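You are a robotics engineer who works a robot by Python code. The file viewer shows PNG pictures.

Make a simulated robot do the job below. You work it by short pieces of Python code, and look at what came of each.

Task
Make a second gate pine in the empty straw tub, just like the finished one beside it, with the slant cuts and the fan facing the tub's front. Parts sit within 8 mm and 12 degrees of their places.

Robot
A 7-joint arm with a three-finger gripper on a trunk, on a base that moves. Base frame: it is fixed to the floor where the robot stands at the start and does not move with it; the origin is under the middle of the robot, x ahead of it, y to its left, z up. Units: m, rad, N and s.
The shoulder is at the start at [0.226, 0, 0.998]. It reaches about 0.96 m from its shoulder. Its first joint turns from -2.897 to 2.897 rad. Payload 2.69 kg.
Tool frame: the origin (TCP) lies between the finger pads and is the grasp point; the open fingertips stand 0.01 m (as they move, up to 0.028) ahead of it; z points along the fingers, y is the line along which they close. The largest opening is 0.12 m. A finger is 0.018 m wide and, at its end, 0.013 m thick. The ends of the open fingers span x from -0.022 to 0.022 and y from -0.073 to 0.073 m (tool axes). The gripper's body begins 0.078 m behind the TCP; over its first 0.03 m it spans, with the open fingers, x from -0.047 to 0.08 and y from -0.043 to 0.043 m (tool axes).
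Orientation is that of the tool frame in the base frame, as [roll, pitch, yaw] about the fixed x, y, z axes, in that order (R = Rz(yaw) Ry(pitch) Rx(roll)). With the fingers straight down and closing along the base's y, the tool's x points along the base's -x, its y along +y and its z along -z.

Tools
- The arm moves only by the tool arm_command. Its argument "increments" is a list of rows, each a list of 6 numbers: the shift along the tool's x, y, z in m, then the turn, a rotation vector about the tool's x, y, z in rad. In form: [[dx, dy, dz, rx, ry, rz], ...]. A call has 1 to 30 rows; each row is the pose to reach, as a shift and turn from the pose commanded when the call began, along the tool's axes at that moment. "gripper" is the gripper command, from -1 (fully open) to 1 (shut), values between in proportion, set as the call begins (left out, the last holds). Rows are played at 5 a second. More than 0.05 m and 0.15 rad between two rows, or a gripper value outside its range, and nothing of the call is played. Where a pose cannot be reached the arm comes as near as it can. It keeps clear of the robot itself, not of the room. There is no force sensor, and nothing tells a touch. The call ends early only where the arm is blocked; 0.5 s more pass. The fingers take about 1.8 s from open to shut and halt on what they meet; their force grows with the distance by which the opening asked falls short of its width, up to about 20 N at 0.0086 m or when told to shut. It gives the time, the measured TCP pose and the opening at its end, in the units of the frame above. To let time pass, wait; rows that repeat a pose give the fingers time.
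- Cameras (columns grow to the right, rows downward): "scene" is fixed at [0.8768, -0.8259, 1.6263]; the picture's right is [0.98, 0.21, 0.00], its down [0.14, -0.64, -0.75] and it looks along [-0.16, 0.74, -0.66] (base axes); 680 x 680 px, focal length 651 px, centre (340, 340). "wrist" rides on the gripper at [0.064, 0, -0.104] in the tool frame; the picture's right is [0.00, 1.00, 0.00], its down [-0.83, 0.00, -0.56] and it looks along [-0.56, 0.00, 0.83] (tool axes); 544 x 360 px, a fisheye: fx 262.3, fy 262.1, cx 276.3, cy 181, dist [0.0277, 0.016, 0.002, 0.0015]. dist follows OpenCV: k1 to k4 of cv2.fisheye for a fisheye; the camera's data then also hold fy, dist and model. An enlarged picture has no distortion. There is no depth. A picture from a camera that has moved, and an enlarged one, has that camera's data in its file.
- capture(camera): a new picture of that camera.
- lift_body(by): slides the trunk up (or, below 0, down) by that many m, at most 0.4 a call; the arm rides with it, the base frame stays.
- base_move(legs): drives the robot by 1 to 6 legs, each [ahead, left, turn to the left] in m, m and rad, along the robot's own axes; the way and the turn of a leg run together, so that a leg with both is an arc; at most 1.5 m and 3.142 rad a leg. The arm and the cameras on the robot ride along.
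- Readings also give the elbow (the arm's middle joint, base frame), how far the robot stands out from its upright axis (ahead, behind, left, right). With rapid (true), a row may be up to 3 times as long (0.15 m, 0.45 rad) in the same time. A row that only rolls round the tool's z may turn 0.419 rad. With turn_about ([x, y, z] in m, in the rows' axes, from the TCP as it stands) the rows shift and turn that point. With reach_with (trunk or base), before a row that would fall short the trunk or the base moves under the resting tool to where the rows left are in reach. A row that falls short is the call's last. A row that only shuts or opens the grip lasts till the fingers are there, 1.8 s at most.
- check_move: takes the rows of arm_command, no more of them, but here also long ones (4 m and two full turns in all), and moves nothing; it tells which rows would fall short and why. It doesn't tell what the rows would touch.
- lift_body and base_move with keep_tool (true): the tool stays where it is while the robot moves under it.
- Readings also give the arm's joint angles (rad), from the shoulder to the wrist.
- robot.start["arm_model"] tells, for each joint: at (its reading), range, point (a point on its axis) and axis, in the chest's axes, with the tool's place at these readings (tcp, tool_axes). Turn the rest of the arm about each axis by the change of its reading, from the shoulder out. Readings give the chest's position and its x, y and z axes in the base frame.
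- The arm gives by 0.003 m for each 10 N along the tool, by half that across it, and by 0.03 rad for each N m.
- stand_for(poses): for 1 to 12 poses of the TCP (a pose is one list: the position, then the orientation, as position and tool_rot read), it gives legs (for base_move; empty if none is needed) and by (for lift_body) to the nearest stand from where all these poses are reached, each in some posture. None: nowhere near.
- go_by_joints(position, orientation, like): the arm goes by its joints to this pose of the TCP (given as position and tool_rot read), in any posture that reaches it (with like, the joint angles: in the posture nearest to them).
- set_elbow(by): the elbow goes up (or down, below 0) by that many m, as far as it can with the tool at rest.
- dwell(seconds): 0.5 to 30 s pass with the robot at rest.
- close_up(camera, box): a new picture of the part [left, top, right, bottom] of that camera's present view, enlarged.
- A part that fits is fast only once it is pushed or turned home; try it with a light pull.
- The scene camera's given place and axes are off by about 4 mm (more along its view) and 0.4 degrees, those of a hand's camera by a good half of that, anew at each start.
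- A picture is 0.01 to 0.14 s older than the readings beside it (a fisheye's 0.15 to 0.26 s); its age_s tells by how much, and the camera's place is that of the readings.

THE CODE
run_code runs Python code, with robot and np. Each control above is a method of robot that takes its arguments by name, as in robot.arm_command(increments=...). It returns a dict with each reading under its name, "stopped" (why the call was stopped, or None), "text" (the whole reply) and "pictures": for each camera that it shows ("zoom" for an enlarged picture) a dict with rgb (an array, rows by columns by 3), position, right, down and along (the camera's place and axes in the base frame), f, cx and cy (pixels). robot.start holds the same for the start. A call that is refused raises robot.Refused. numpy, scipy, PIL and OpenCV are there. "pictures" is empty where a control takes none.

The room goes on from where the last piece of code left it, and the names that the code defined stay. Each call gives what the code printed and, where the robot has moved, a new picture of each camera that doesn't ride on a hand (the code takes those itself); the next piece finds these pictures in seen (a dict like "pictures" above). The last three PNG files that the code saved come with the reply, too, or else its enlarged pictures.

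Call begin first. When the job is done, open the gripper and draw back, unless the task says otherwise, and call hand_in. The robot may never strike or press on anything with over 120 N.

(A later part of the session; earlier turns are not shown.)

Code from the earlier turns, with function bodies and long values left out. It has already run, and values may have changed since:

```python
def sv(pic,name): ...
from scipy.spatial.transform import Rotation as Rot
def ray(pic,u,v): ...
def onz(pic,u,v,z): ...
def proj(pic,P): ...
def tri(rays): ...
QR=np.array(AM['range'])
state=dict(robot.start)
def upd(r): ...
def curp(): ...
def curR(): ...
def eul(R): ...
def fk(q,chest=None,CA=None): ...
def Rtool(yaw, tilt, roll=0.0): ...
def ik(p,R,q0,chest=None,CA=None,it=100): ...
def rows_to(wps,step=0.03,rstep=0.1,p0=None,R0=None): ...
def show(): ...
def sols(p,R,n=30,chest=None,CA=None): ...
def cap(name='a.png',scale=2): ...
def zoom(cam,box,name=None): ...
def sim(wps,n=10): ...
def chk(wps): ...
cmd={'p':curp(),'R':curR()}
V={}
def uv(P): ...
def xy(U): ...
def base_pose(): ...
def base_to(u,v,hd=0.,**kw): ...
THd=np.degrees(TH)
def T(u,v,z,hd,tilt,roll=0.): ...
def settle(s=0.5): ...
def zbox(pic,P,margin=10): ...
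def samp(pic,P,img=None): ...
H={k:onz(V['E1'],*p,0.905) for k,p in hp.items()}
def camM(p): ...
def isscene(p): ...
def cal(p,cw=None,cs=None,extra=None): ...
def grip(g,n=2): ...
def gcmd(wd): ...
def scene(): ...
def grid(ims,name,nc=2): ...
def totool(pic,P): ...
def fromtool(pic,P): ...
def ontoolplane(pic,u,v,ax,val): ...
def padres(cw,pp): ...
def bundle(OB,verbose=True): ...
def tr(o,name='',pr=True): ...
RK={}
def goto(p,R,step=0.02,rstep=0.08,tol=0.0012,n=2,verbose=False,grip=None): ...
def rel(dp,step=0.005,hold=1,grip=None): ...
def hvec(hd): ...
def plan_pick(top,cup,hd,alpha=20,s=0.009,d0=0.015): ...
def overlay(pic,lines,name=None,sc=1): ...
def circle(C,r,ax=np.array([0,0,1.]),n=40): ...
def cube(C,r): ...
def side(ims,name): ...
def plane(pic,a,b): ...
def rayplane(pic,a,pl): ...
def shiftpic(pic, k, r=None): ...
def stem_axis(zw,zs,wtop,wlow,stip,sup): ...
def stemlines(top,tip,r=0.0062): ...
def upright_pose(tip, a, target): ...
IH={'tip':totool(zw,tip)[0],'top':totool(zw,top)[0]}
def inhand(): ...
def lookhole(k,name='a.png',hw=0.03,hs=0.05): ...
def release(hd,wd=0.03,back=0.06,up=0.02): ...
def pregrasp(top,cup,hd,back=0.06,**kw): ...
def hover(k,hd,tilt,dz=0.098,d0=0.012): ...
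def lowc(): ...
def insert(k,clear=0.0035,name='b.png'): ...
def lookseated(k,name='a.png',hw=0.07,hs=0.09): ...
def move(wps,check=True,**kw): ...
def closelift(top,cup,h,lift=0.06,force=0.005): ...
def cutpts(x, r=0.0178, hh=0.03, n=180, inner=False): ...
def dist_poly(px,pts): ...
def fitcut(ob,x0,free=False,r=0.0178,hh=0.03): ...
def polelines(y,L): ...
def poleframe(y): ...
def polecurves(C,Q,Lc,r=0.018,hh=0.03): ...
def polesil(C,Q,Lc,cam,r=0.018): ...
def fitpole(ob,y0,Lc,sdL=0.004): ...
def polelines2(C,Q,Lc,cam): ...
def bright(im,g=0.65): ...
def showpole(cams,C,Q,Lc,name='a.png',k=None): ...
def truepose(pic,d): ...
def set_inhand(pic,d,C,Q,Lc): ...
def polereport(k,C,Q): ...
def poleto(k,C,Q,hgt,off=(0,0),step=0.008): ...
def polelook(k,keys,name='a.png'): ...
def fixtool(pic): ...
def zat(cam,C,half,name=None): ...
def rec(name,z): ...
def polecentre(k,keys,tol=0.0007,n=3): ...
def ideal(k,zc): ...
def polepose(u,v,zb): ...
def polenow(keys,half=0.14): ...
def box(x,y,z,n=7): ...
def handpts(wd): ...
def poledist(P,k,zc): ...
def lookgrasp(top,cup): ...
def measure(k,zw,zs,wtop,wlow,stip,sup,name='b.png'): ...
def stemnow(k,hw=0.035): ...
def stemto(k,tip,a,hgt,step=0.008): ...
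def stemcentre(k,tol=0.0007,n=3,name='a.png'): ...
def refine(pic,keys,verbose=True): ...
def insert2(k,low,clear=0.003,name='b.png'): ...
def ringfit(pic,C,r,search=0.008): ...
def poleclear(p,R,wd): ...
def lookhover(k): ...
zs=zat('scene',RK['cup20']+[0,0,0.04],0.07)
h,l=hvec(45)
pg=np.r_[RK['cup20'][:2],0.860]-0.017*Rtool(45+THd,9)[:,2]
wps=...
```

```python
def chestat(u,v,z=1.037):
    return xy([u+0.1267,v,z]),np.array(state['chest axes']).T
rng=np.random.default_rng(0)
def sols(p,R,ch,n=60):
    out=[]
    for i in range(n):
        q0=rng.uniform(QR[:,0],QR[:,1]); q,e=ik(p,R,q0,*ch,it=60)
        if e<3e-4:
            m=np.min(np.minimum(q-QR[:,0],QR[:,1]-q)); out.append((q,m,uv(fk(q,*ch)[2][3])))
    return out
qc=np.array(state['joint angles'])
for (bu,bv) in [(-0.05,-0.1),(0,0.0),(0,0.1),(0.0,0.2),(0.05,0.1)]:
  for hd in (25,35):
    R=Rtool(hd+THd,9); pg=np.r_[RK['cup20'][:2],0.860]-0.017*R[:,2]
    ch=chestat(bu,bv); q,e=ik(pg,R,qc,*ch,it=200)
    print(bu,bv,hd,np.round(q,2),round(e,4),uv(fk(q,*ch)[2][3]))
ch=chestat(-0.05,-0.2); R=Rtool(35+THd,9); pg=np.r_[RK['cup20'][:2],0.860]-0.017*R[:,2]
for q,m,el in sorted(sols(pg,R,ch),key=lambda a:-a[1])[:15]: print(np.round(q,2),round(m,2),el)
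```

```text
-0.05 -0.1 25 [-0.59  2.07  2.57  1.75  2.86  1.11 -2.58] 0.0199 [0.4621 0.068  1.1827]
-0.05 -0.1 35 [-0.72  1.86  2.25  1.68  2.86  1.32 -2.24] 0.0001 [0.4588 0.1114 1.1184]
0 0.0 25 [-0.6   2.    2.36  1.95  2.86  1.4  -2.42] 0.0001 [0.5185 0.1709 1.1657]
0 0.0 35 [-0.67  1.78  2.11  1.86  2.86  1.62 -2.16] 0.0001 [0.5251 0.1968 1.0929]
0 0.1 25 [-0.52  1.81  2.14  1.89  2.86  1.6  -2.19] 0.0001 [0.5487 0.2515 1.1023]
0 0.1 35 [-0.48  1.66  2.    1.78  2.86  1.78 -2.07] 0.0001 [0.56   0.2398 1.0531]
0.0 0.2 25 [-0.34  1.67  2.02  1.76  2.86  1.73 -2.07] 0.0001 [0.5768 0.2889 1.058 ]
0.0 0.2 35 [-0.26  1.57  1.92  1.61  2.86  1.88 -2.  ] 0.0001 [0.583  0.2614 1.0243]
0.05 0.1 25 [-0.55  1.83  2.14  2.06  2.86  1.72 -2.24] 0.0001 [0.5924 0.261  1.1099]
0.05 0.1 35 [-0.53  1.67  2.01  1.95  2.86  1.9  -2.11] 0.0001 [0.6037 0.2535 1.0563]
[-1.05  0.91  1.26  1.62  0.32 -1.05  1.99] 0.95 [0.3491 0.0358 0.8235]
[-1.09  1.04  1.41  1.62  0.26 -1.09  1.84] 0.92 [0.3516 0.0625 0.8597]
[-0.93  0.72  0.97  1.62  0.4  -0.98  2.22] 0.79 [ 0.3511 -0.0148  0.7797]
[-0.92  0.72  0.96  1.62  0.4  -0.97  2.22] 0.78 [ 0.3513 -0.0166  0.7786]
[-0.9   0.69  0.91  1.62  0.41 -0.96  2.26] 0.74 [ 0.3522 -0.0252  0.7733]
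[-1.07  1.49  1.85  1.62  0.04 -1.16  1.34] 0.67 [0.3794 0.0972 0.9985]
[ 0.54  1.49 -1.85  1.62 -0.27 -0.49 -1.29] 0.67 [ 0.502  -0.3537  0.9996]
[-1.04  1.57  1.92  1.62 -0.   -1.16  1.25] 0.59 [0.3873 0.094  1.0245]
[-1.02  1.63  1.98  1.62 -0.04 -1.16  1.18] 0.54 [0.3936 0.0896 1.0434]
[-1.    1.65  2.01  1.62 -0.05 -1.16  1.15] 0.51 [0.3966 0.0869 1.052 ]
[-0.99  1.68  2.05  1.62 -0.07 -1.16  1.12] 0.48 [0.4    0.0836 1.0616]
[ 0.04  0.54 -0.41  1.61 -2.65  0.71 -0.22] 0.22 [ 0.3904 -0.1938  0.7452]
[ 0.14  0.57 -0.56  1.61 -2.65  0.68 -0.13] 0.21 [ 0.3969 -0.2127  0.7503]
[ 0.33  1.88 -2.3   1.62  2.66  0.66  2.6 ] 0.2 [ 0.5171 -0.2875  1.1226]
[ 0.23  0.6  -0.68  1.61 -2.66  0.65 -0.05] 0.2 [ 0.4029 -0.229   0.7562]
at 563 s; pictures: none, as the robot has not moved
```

```python
move([T(0.69,-0.435,1.03,-35,6)],step=0.03,verbose=False); show()
base_to(-0.28,-0.25); settle(); show(); print(uv(curp()))
p,R=T(0.52,-0.28,1.06,5,9)
q,e=ik(p,R,[-1.1,1.2,1.5,2.1,0,-1,1.7]); print(q,e,uv(fk(q)[2][3]))
r=upd(robot.go_by_joints(position=[float(a) for a in p],orientation=[float(a) for a in Rot.from_matrix(R).as_euler('xyz')],like=[float(a) for a in q])); cmd['p'],cmd['R']=curp(),curR()
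print(r['text']); show()
```

```text
t 563.8 p [ 0.7774 -0.2529  1.0318] rot [-3.139 -1.466 -0.364] open 0.0596 q [-1.028  1.077  1.241  2.253  2.478  0.789 -0.574] elbow [0.3226, 0.035, 0.8767] base [-0.0211, -0.3158, 0.249]
base uv [-0.2776 -0.248   0.    ] -0.03591090700836187 stopped None
t 566.1 p [ 0.5904 -0.245   1.0322] rot [-3.132 -1.47  -0.374] open 0.0596 q [-1.028  1.075  1.243  2.251  2.48   0.787 -0.571] elbow [0.1378, 0.0458, 0.8763] base [-0.2096, -0.3093, 0.249]
[ 0.5123 -0.3823  1.0322]
[-0.9841  1.4644  1.333   2.3306 -0.2738 -1.4765  1.8359] 5.076130202533349e-05 [0.1762 0.0316 1.0064]
time: 570.9
position: [0.5725, -0.1441, 1.0612]
tool_rot: [3.122, -1.415, 0.356]
opening: 0.0596
joint angles: [-1.042, 1.913, 1.522, 2.327, -0.398, -1.33, 1.401]
elbow: [0.1384, 0.0617, 1.1559]
trunk travel left (down, up): [-0.613, 0.0]
robot x, y, heading: [-0.2096, -0.3093, 0.249]
stands out: [0.832, 0.306, 0.346, 0.306]
chest position: [-0.0851, -0.2774, 1.0355]
chest axes: [[0.9696, 0.2446, 0.0], [-0.2446, 0.9696, 0.0], [0.0, 0.0, 1.0]]
t 570.9 p [ 0.5725 -0.1441  1.0612] rot [ 3.122 -1.415  0.356] open 0.0596 q [-1.042  1.913  1.522  2.327 -0.398 -1.33   1.401] elbow [0.1384, 0.0617, 1.1559] base [-0.2096, -0.3093, 0.249]
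at 571 s; pictures: scene
```

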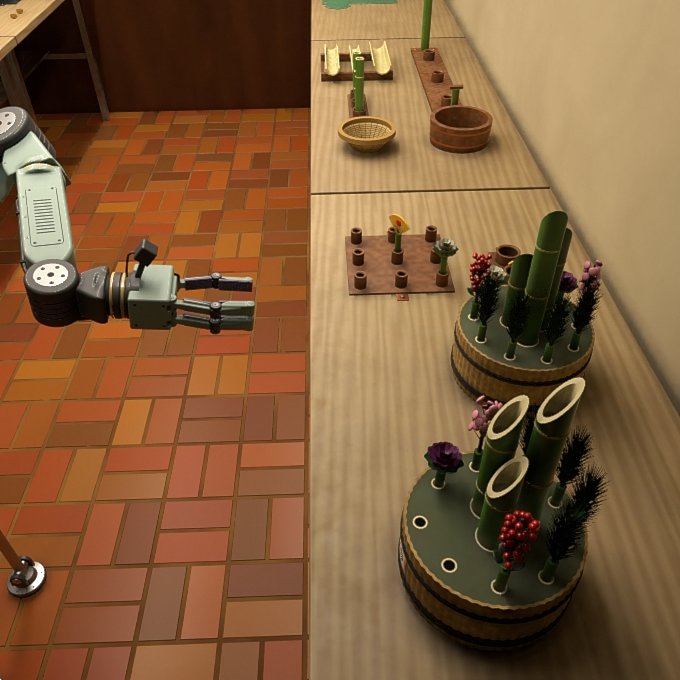

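```python
move([T(0.45,-0.22,1.03,15,9)],step=0.035,verbose=False)
base_to(-0.06,-0.15); settle(); print(uv(curp()))
hd=35; h,l=hvec(hd); Rg=Rtool(hd+THd,9); pg=np.r_[RK['cup20'][:2],0.860]-0.017*Rg[:,2]
wps=[(pg-0.075*h+[0,0,0.05],Rg)]
sim(wps+[(pg-0.05*h,Rg),(pg,Rg)]); chk(wps+[(pg-0.05*h,Rg),(pg,Rg)])
move(wps,step=0.025,verbose=False,grip=gcmd(0.04)); settle(); show()
w=cap('wrist') if False else None
zw=zat('wrist',RK['cup20']+[0,0,0.03],0.05); rec('WhC',zw)
zs=zat('scene',curp()-0.08*h,0.22)
side([zw['rgb'],zs['rgb']],'a.png')
```

```text
base uv [-0.0617 -0.1495  0.    ] 0.19477167975709023 stopped None
[ 0.6683 -0.1211  1.0304]
[-1.0174  1.6526  1.8516  1.9136 -0.113  -1.4533  1.2928] 0.0 [0.336  0.2296 1.0535]
[-0.9811  1.5784  1.9252  1.7917 -0.0288 -1.3856  1.2444] 0.0001 [0.3474 0.225  1.0243]
[-0.9406  1.5715  1.9174  1.6174 -0.0402 -1.2521  1.2563] 0.0 [0.3606 0.2186 1.0221]
every row is in reach
t 577.8 p [0.7856 0.2307 0.9105] rot [ 3.127 -1.413  0.873] open 0.0397 q [-1.026  1.639  1.848  1.92  -0.099 -1.454  1.299] elbow [0.3339, 0.2308, 1.0491] base [-0.0196, -0.1636, 0.249]
at 578 s; pictures: scene, a.png
```

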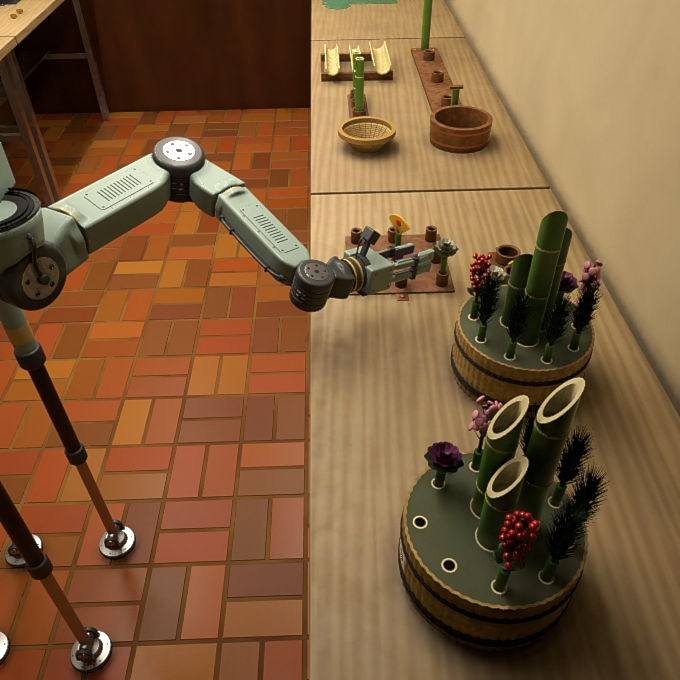

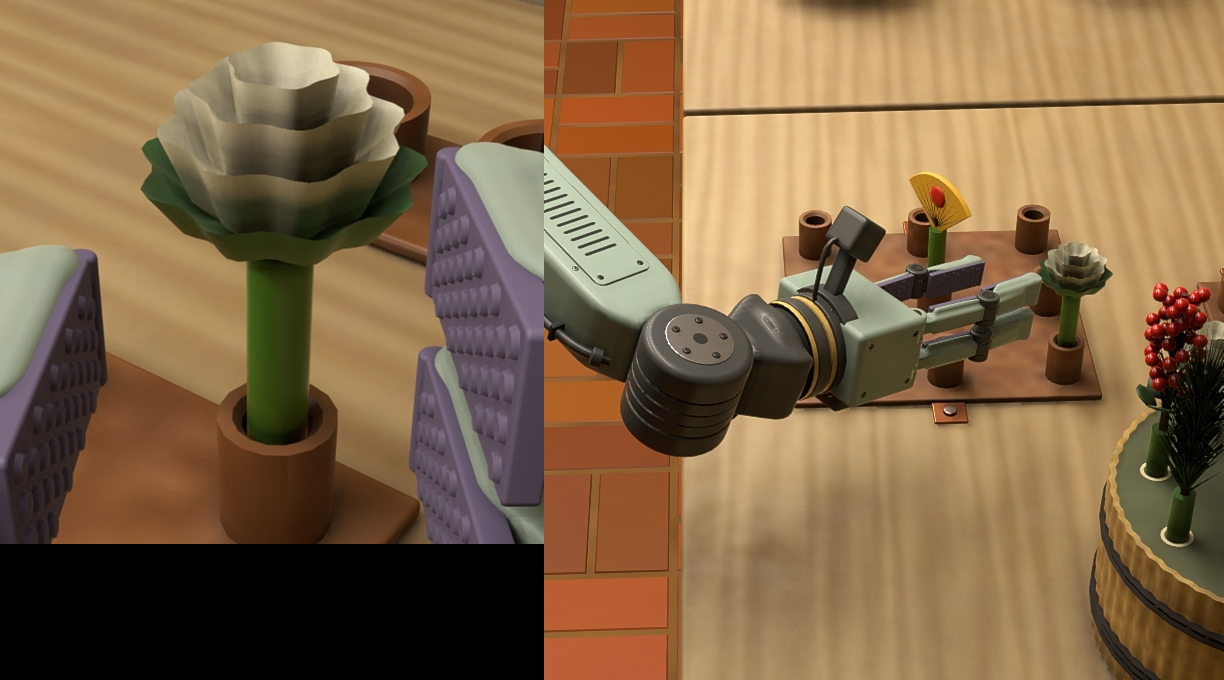

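```python
cup=tr([('WhC',277,419),('WhS',318,515),('WhB',218,380)],'cup'); print(uv(RK['cup20']))
c=cal(V['WhC'])
o,d=ray(c,277,419); print('on z=.8355',uv(o+d*(0.8355-o[2])/d[2]))
top=tr([('WhB',249,212),('WhS',336,345)],'top'); print(proj(c,top),proj(c,cup))
cupW=np.r_[cup[:2],0.8355]; topW=np.r_[top[:2],0.878]
pg=np.r_[(0.5*(cupW+topW))[:2],0.8610]-0.017*Rg[:,2]
grip(gcmd(0.062),n=3)
goto(pg-0.055*h+[0,0,0.012],Rg,step=0.012); settle()
zw,zs=lookgrasp(topW,cupW)
zs2=zat('scene',curp()-0.08*h,0.2); side([zs2['rgb']],'b.png'); show()
```

```text
cup [0.8937 0.0805 0.8353] [1.  0.5 1.1]
[0.8936 0.0821 0.837 ]
on z=.8355 [0.8922 0.0796 0.8355]
top [0.8934 0.0825 0.8763] [0.1 0.1]
[[270.9522 244.0177]] [[277.73  414.254]]
cup in tool [-0.0277  0.0003  0.0781] top in tool [ 0.0144 -0.0014  0.0723] low corner z 0.8489883182064142
t 581.0 p [0.8    0.2431 0.876 ] rot [ 3.127 -1.413  0.873] open 0.0622 q [-0.991  1.609  1.904  1.833 -0.059 -1.405  1.257] elbow [0.3447, 0.227, 1.0303] base [-0.0196, -0.1636, 0.249]
at 581 s; pictures: scene, a.png, b.png
```

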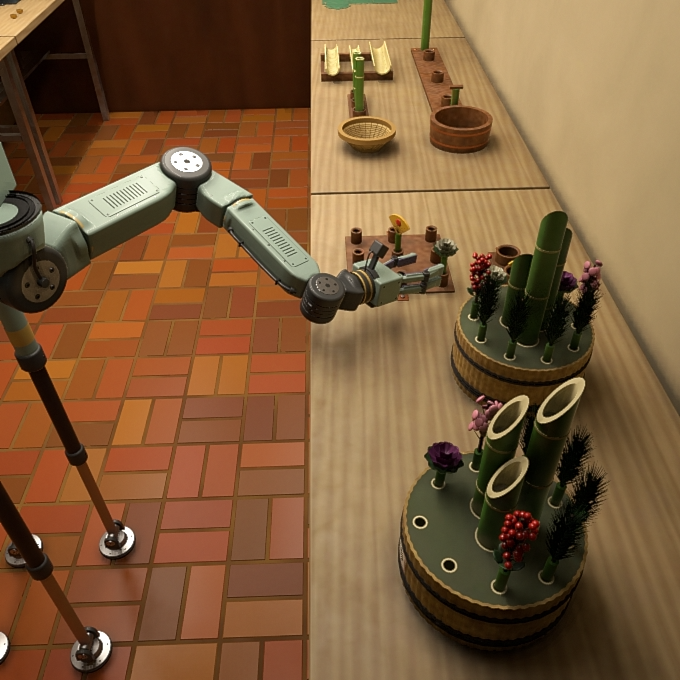

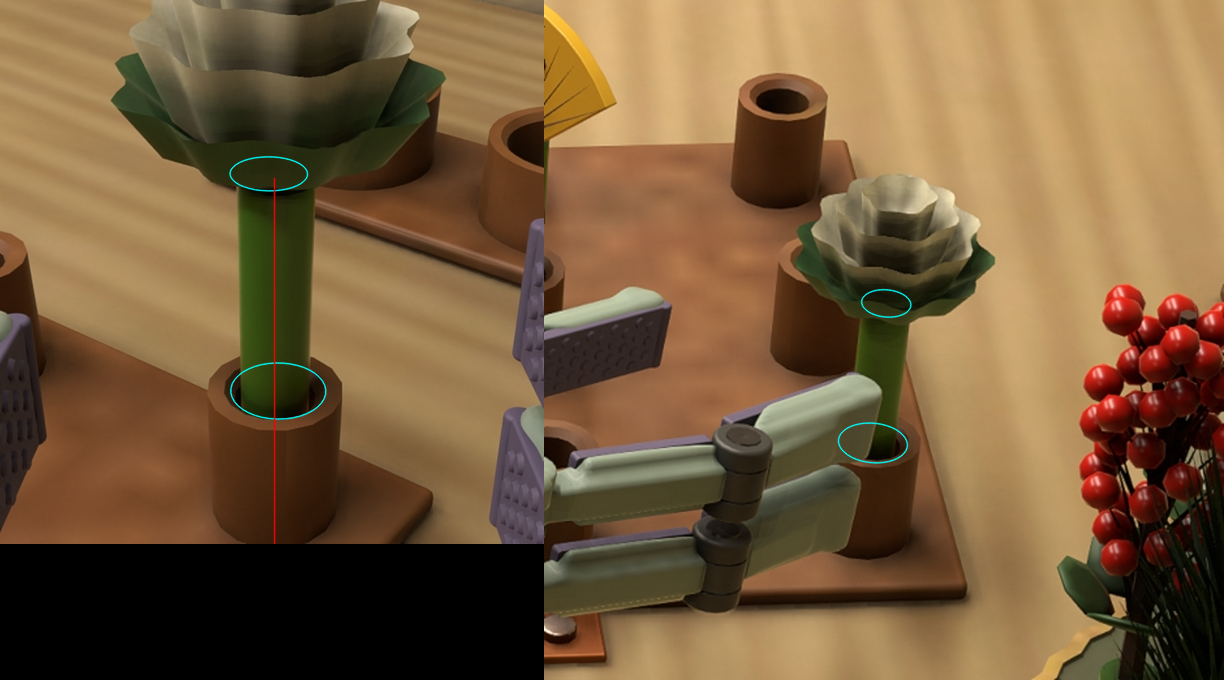

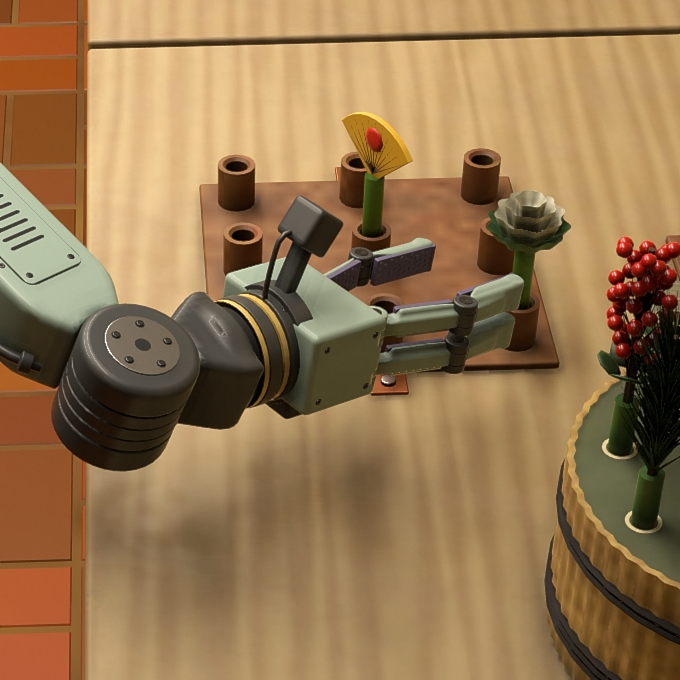

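```python
goto(pg-0.03*h+[0,0,0.003],Rg,step=0.008,n=0); goto(pg,Rg,step=0.006); settle()
grip(gcmd(0.032),n=3); settle(); show()
zw,zs=lookgrasp(topW,cupW)
```

```text
t 586.5 p [0.8346 0.2859 0.8633] rot [-3.104 -1.413  0.821] open 0.032 q [-0.944  1.58   1.909  1.63  -0.051 -1.26   1.269] elbow [0.3609, 0.2204, 1.0211] base [-0.0196, -0.1636, 0.249]
cup in tool [-0.0244  0.0017  0.0197] top in tool [ 0.0177 -0.0004  0.014 ] low corner z 0.836554928094493
at 587 s; pictures: scene, a.png
```

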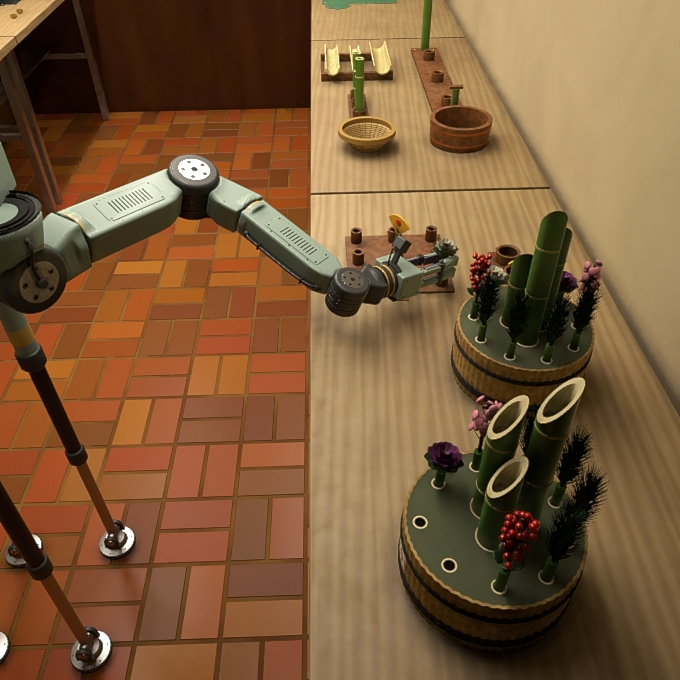

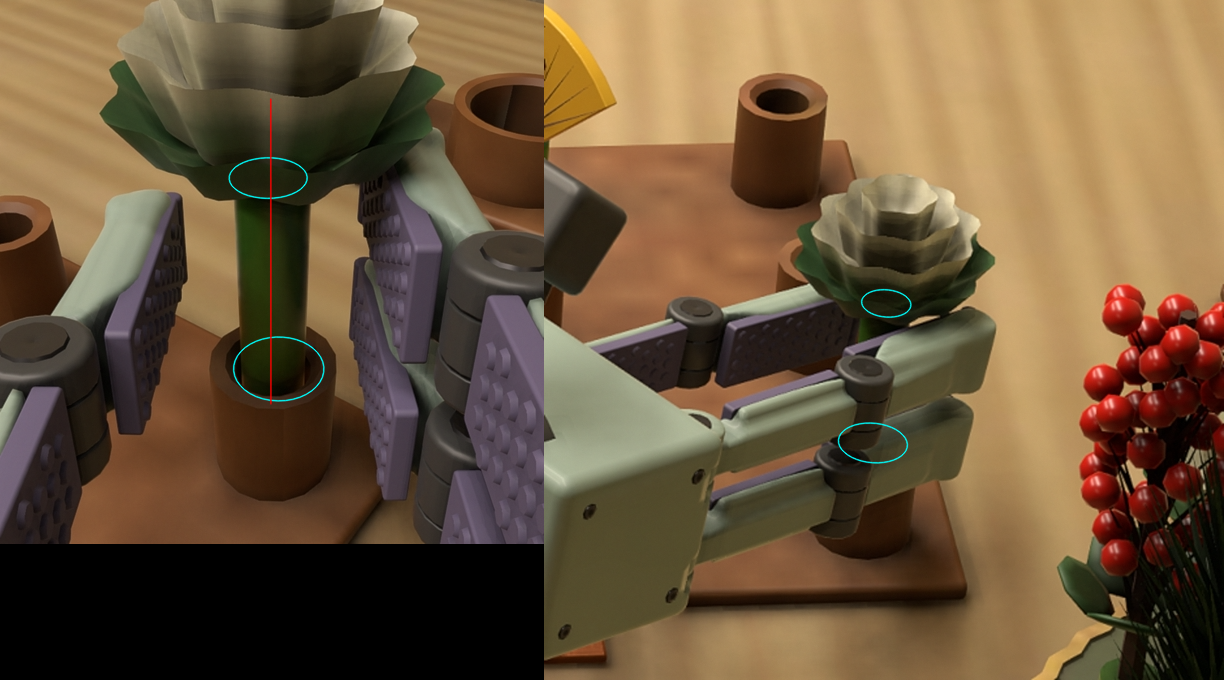

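```python
grip(gcmd(0.022),n=3); print(state['opening']); grip(gcmd(0.015),n=4); settle(); show()
zw,zs=lookgrasp(topW,cupW)
```

```text
0.0217
t 589.8 p [0.8345 0.286  0.8629] rot [-3.101 -1.411  0.823] open 0.0146 q [-0.942  1.58   1.909  1.628 -0.052 -1.26   1.269] elbow [0.3609, 0.2204, 1.0211] base [-0.0196, -0.1636, 0.249]
cup in tool [-0.024   0.0017  0.0196] top in tool [ 0.0181 -0.0003  0.0138] low corner z 0.8361619837139435
at 590 s; pictures: scene, a.png
```

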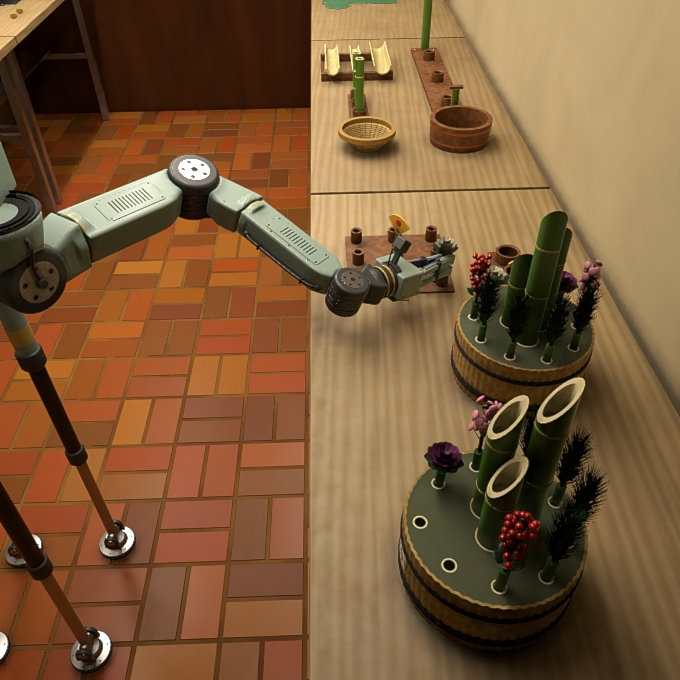

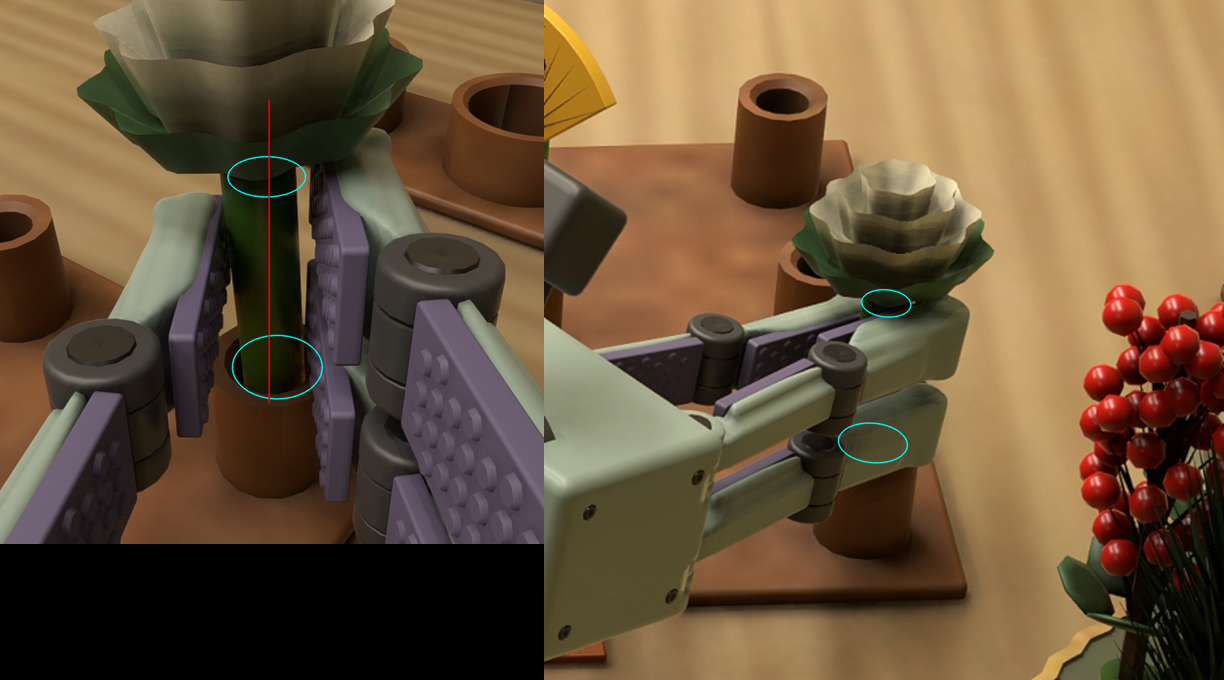

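```python
grip(gcmd(0.005),n=4); settle(); print(state['opening'])
zw1=zat('wrist',(topW+cupW)/2,0.045)
assert 0.0105<state['opening']<0.0135
rel(0.0005*h+[0,0,0.025],step=0.005,hold=0); rel([0,0,0.04],step=0.008); settle(); show()
C=curp()+0.015*curR()[:,2]+[0,0,-0.025]
zw=zat('wrist',C,0.05); zs=zat('scene',C+[0,0,0.02],0.09); side([zw1['rgb'],zw['rgb'],zs['rgb']],'a.png')
```

```text
0.0122
t 595.3 p [0.8346 0.285  0.9293] rot [-3.101 -1.413  0.82 ] open 0.0122 q [-0.967  1.693  1.834  1.679 -0.18  -1.262  1.339] elbow [0.3527, 0.22, 1.0595] base [-0.0196, -0.1636, 0.249]
at 595 s; pictures: scene, a.png
```

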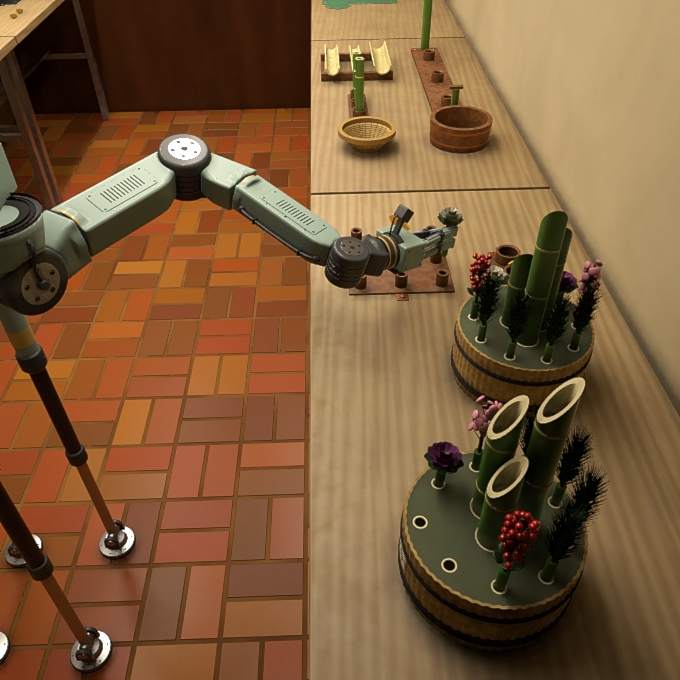

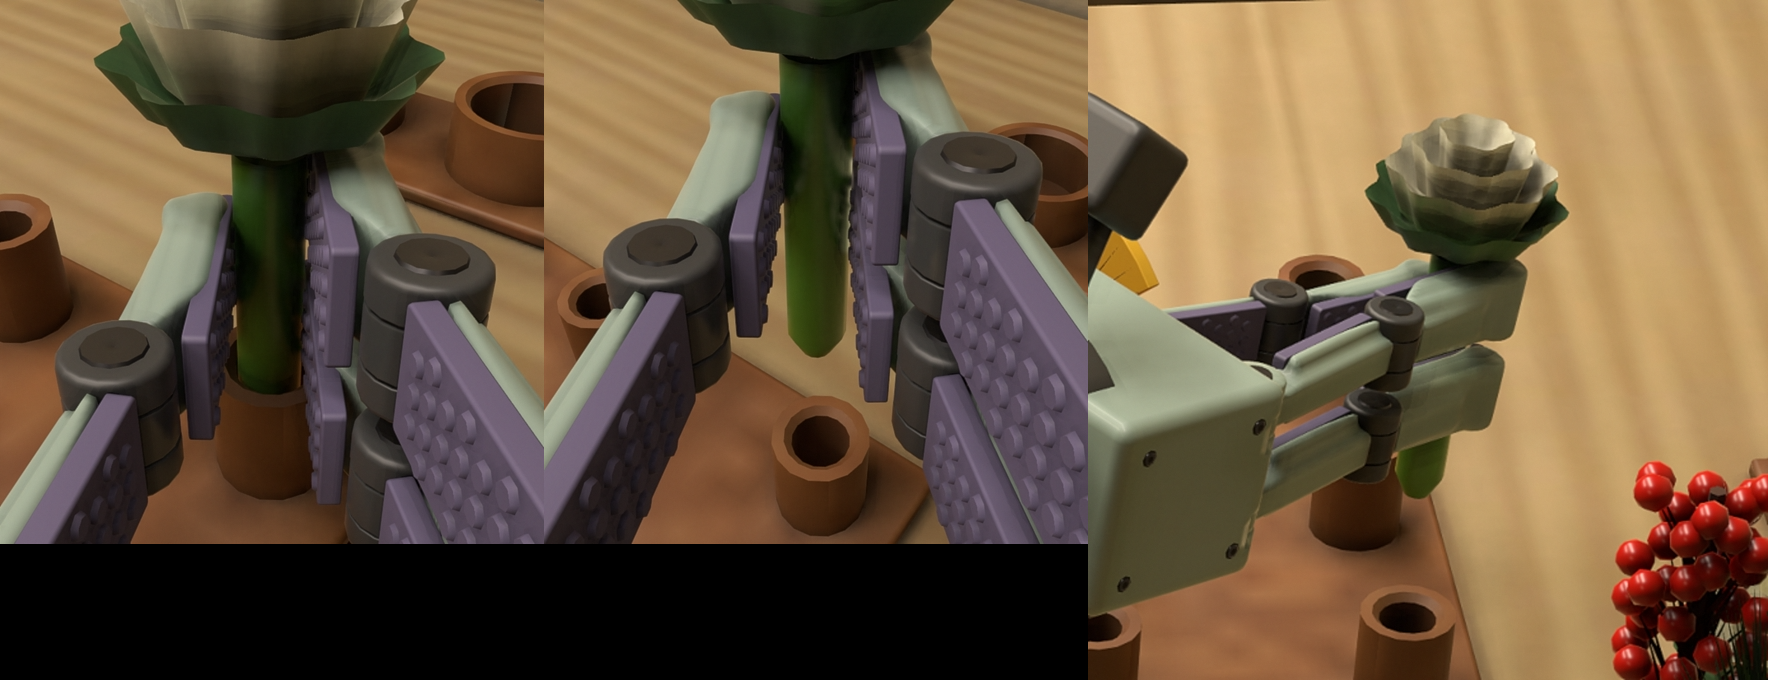

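```python
move([(curp()-0.05*h+[0,0,0.04],curR()),T(0.69,-0.08,1.03,15,8),T(0.66,-0.22,1.03,0,8)],step=0.025,rstep=0.06,verbose=False); show()
base_to(-0.07,-0.50); settle(); print(uv(curp()),state['opening'])
hd=-5; ph,Rh=hover('cabR',hd,8,dz=0.085,d0=0.017); h,l=hvec(hd)
wps=[(ph-0.05*h+[0,0,0.02],Rh),(ph,Rh)]
sim(wps+[(ph-[0,0,0.06],Rh)]); chk(wps+[(ph-[0,0,0.06],Rh)])
move(wps[:1],step=0.02,verbose=False); goto(ph,Rh,step=0.012); settle(); show()
zw,zs=lookhover('cabR')
```

```text
t 599.4 p [ 0.6955 -0.0501  1.029 ] rot [ 3.115 -1.429  0.276] open 0.0122 q [-1.033  1.887  1.534  2.559 -0.332 -1.473  1.335] elbow [0.3282, 0.2169, 1.1411] base [-0.0196, -0.1636, 0.249]
base uv [-0.071  -0.4941  0.    ] -0.2429633945055827 stopped None
[ 0.6502 -0.5709  1.0277] 0.0122
[-0.9134  1.8515  1.6246  2.3528 -0.2489 -1.3051  1.3651] 0.0001 [ 0.4434 -0.1397  1.127 ]
[-0.8431  1.807   1.6939  2.1966 -0.1879 -1.2195  1.3695] 0.0001 [ 0.4662 -0.1483  1.1091]
[-0.8146  1.709   1.8183  2.1817 -0.028  -1.2451  1.3196] 0.0001 [ 0.4771 -0.1477  1.0701]
every row is in reach
t 608.0 p [ 0.8944 -0.4051  0.9952] rot [ 3.129 -1.435  0.173] open 0.0122 q [-0.838  1.796  1.689  2.192 -0.183 -1.225  1.377] elbow [0.4661, -0.1469, 1.1055] base [0.0521, -0.4993, 0.247]
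at 608 s; pictures: scene, a.png
```

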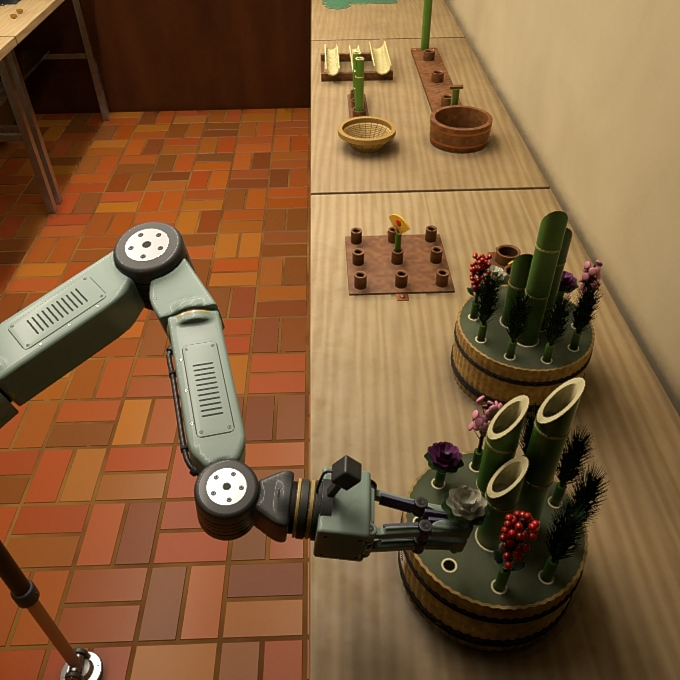

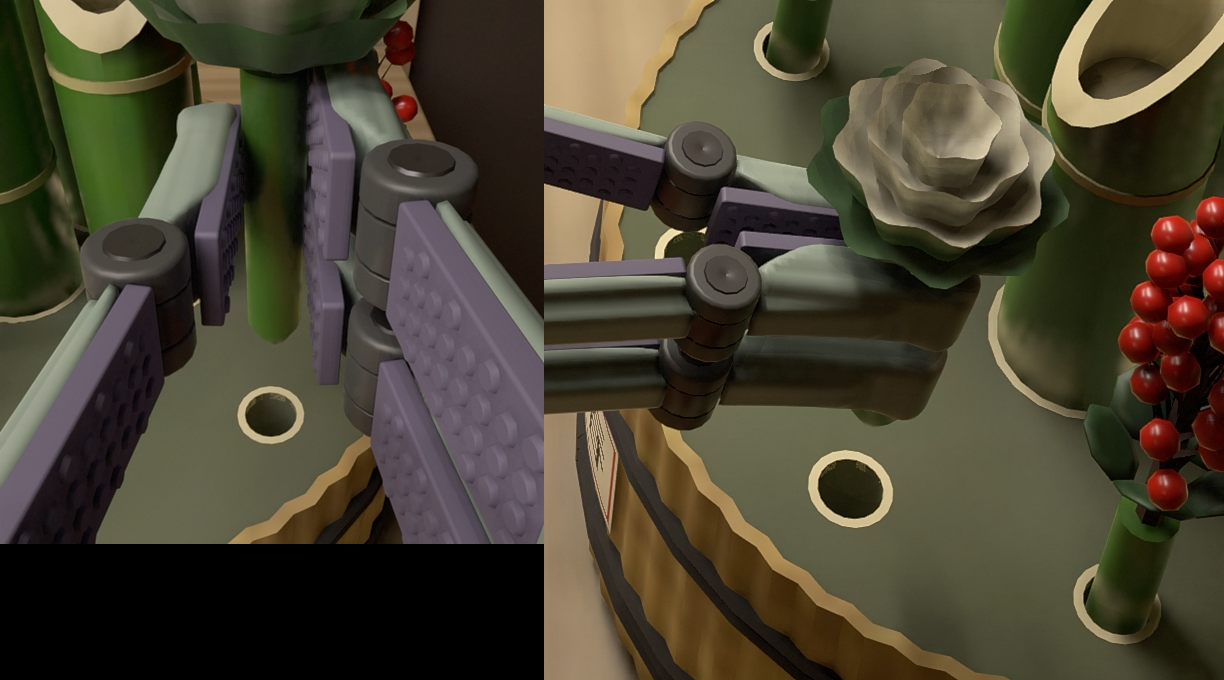

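```python
top,tip,a=measure('cabR',zw,zs,(273,48),(272,330),(336,413),(404,145))
```

```text
rings ['cabR'] delta [-0.   0.4  0.   0.1 -0.   0. ] cost 0.1
L 0.0749 axis [ 1.5729 -0.2864] tip-hole [ 3.1853 -0.7416 31.617 ]
[-0.0509 -0.0007  0.0263] [ 0.0236 -0.0004  0.0182]
at 608 s; pictures: b.png
```

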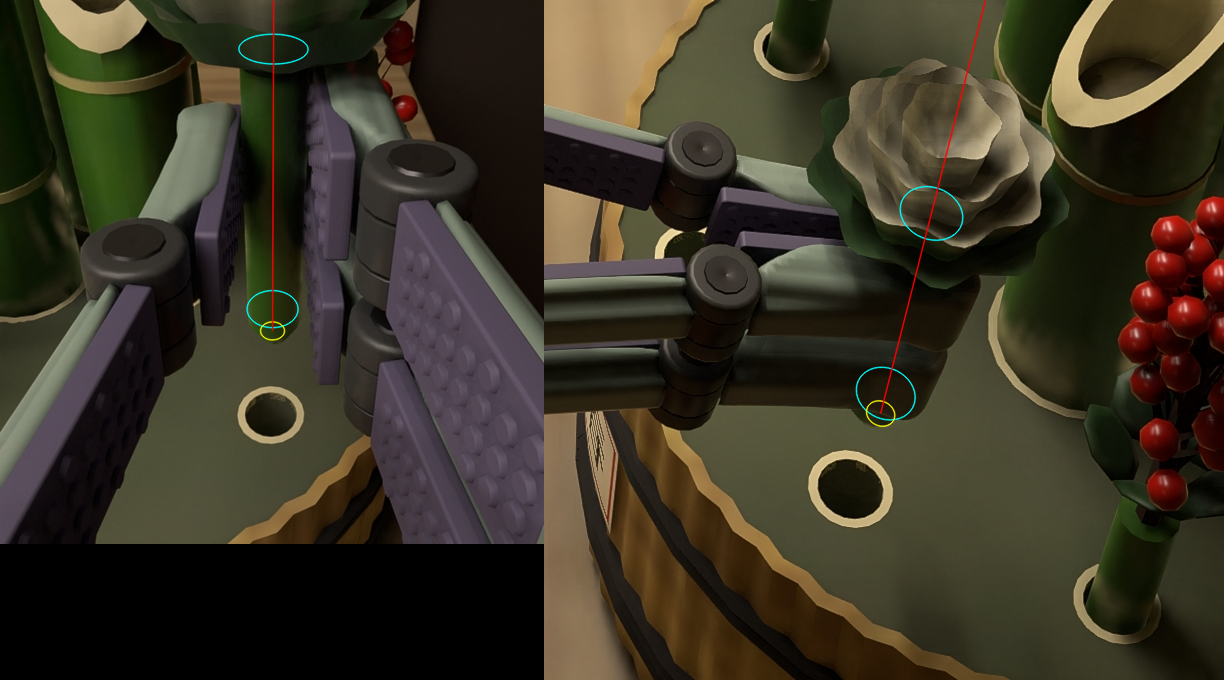

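```python
IH['tip']=IH['tip']+[0,0,-0.0008]; IH['top']=IH['top']+[0,0,-0.001]
top,tip,a,c,low,_=stemnow('cabR')
stemto('cabR',tip,a,0.006)
low=stemcentre('cabR'); show()
```

```text
rings ['cabR'] delta [ 0.   0.4  0.   0.1 -0.   0. ] cost 0.1
tip-hole [ 2.4 -0.6 31.7] axis [ 1.4 -0.3] finger clearance 59.9
rings ['cabR'] delta [-0.6  0.6 -0.4  0.1  0.2  0. ] cost 0.4
tip-hole [0.8 1.2 4.5] axis [0.4 0.3] finger clearance 32.6
rings ['cabR'] delta [ 0.2  0.7  0.2  0.2 -0.1  0.1] cost 0.3
tip-hole [ 0.4 -0.1  4.3] axis [0.4 0.3] finger clearance 32.5
t 611.2 p [ 0.8896 -0.4046  0.9704] rot [ 3.063 -1.452  0.236] open 0.0122 q [-0.833  1.74   1.749  2.204 -0.079 -1.251  1.344] elbow [0.4689, -0.1459, 1.0784] base [0.0521, -0.4993, 0.247]
at 611 s; pictures: scene, a.png
```

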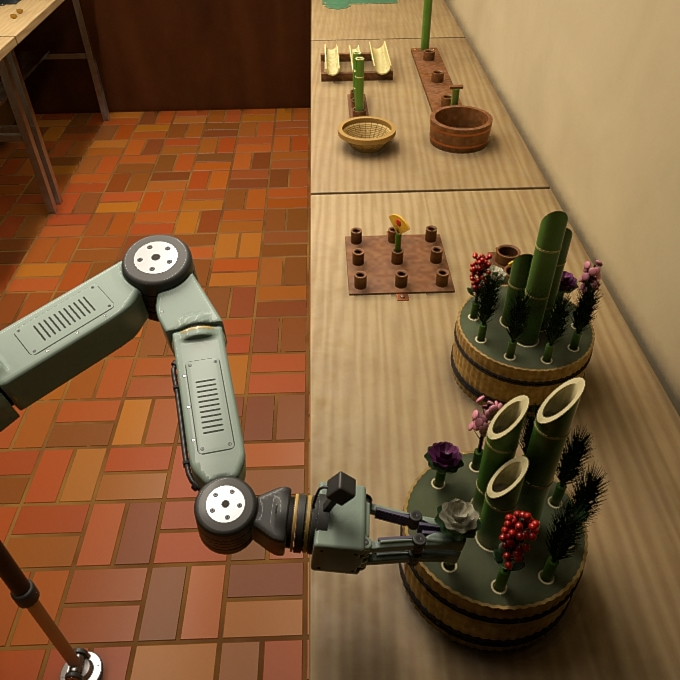

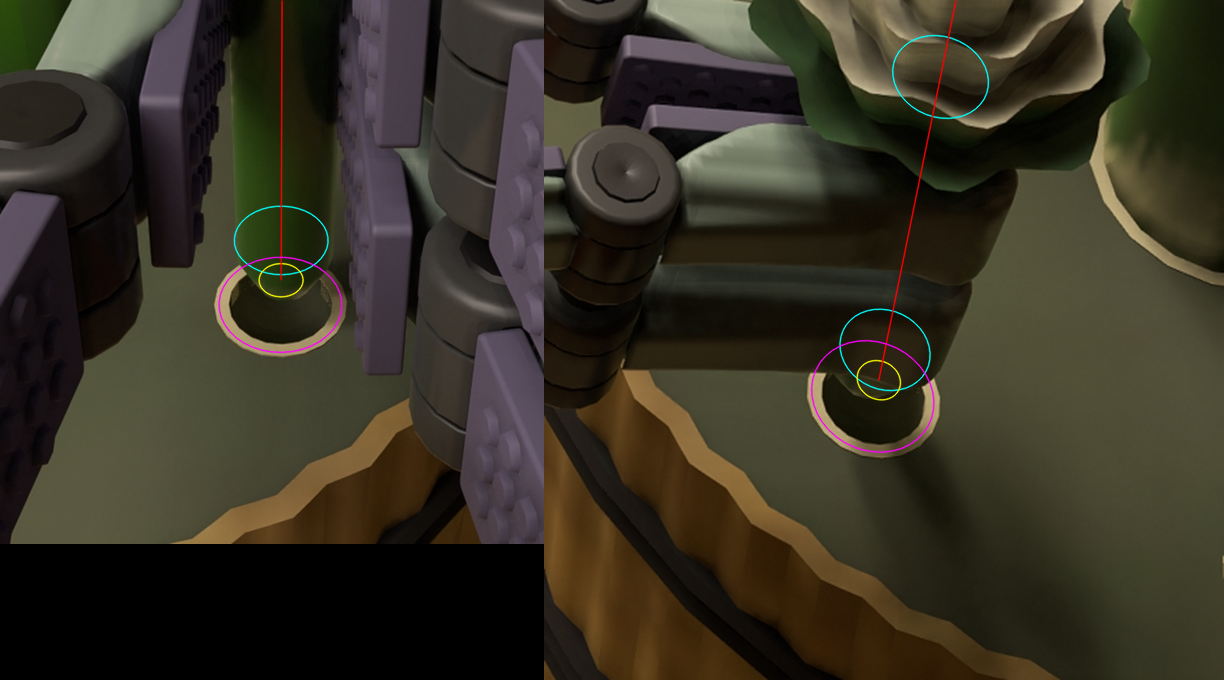

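```python
ok=insert2('cabR',low,clear=0.004,name='a.png'); print(ok); show()
```

```text
opening 0.0122 0.0122
tip-hole [  0.1357   0.0409 -23.1841]
True
t 613.8 p [ 0.8903 -0.4051  0.942 ] rot [ 3.065 -1.451  0.238] open 0.0122 q [-0.817  1.7    1.815  2.19  -0.002 -1.26   1.311] elbow [0.4747, -0.1479, 1.0669] base [0.0521, -0.4993, 0.247]
at 614 s; pictures: scene, a.png
```

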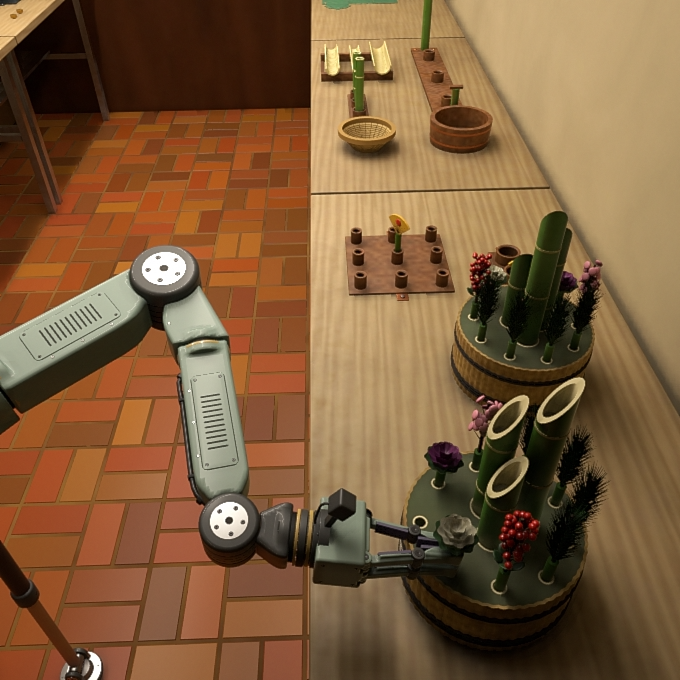

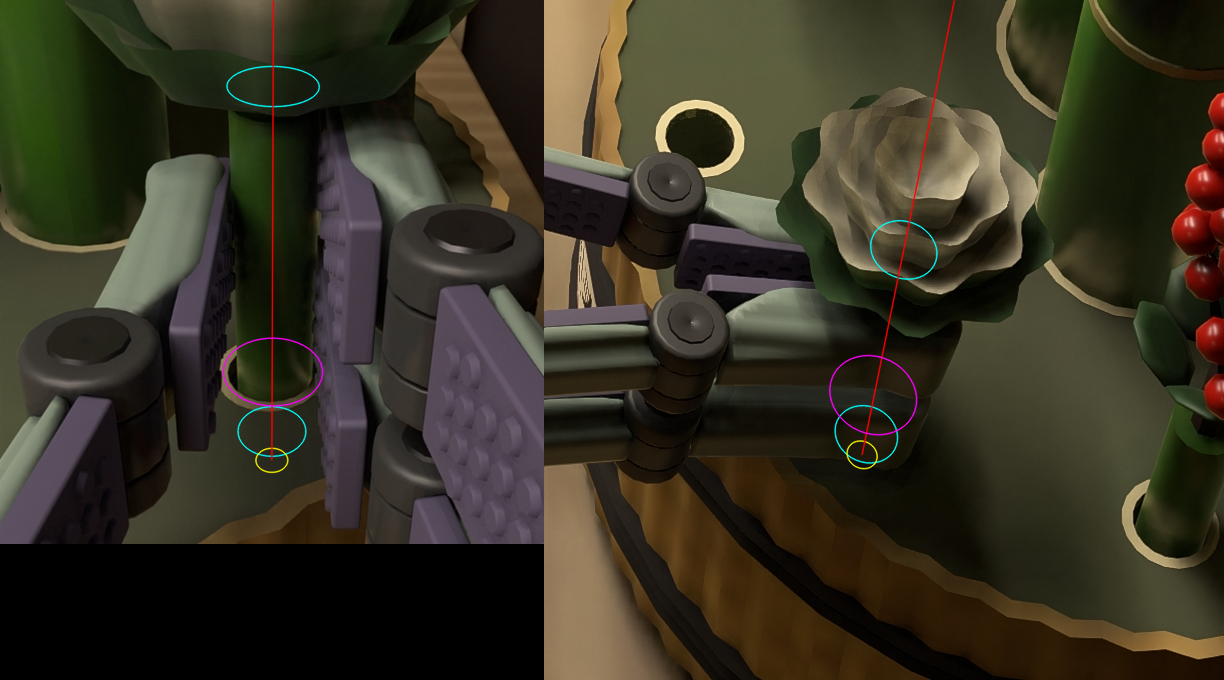

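```python
ims=[]
for wd in (0.019,0.028,0.038,0.048,0.060):
    grip(gcmd(wd),n=3)
    if wd in(0.028,0.060): ims.append(zat('wrist',H['cabR']+[0,0,0.035],0.055)['rgb'])
settle(); show()
zs=zat('scene',H['cabR']+[0,0,0.03],0.08); side(ims+[zs['rgb']],'a.png')
```

```text
t 619.7 p [ 0.8906 -0.4062  0.9414] rot [ 3.072 -1.452  0.229] open 0.0599 q [-0.819  1.7    1.815  2.19  -0.002 -1.258  1.312] elbow [0.4746, -0.149, 1.0673] base [0.0521, -0.4993, 0.247]
at 620 s; pictures: scene, a.png
```

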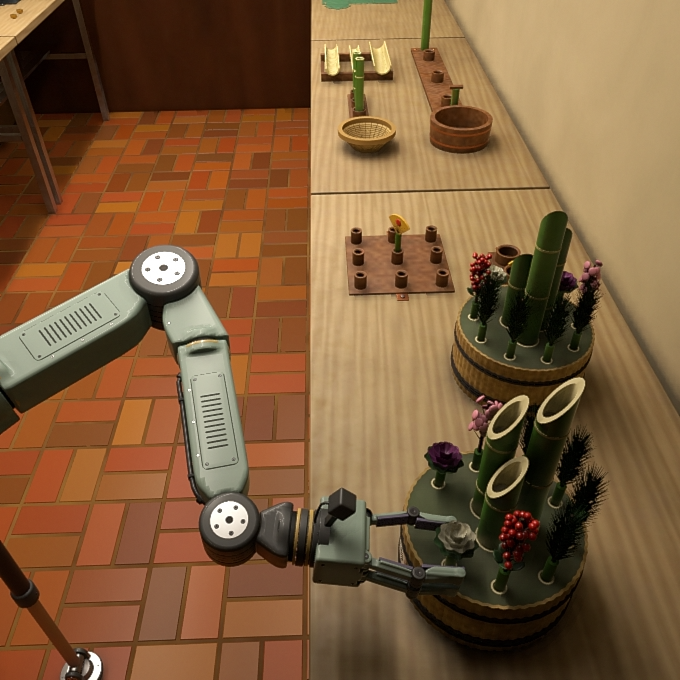

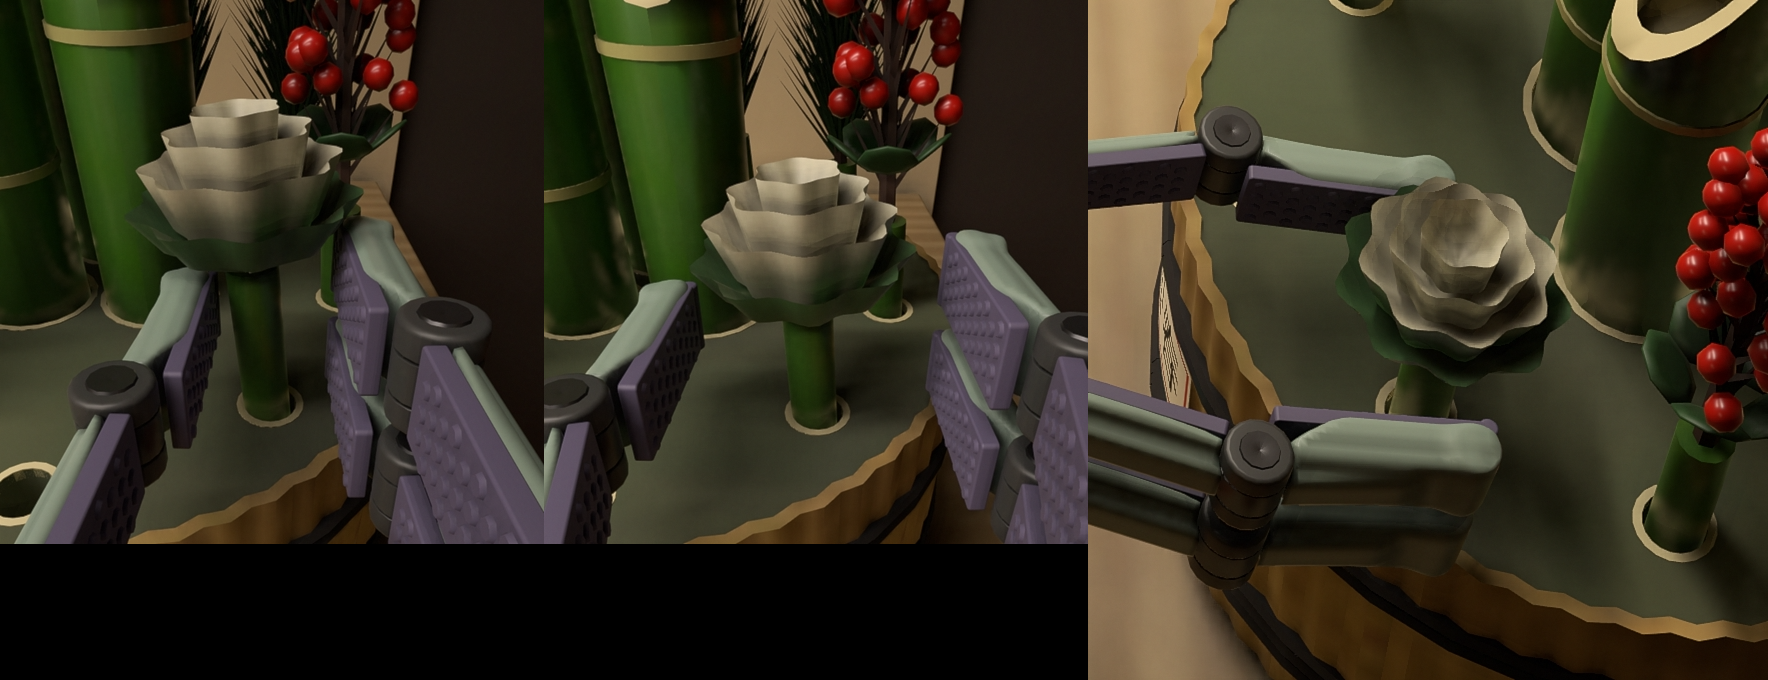

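```python
h,l=hvec(-5); rel(-0.07*h+np.array([0,0,0.006]),step=0.015); settle()
lookseated('cabR')
side([V[k]['rgb'] for k in ('F1','F2','F3')],'b.png')
zf=zat('scene',RK['top11']+[0,0,0.01],0.06); rec('FanS',zf); side([zf['rgb']],'c.png')
```

```text
at 622 s; pictures: scene, a.png, b.png, c.png
```

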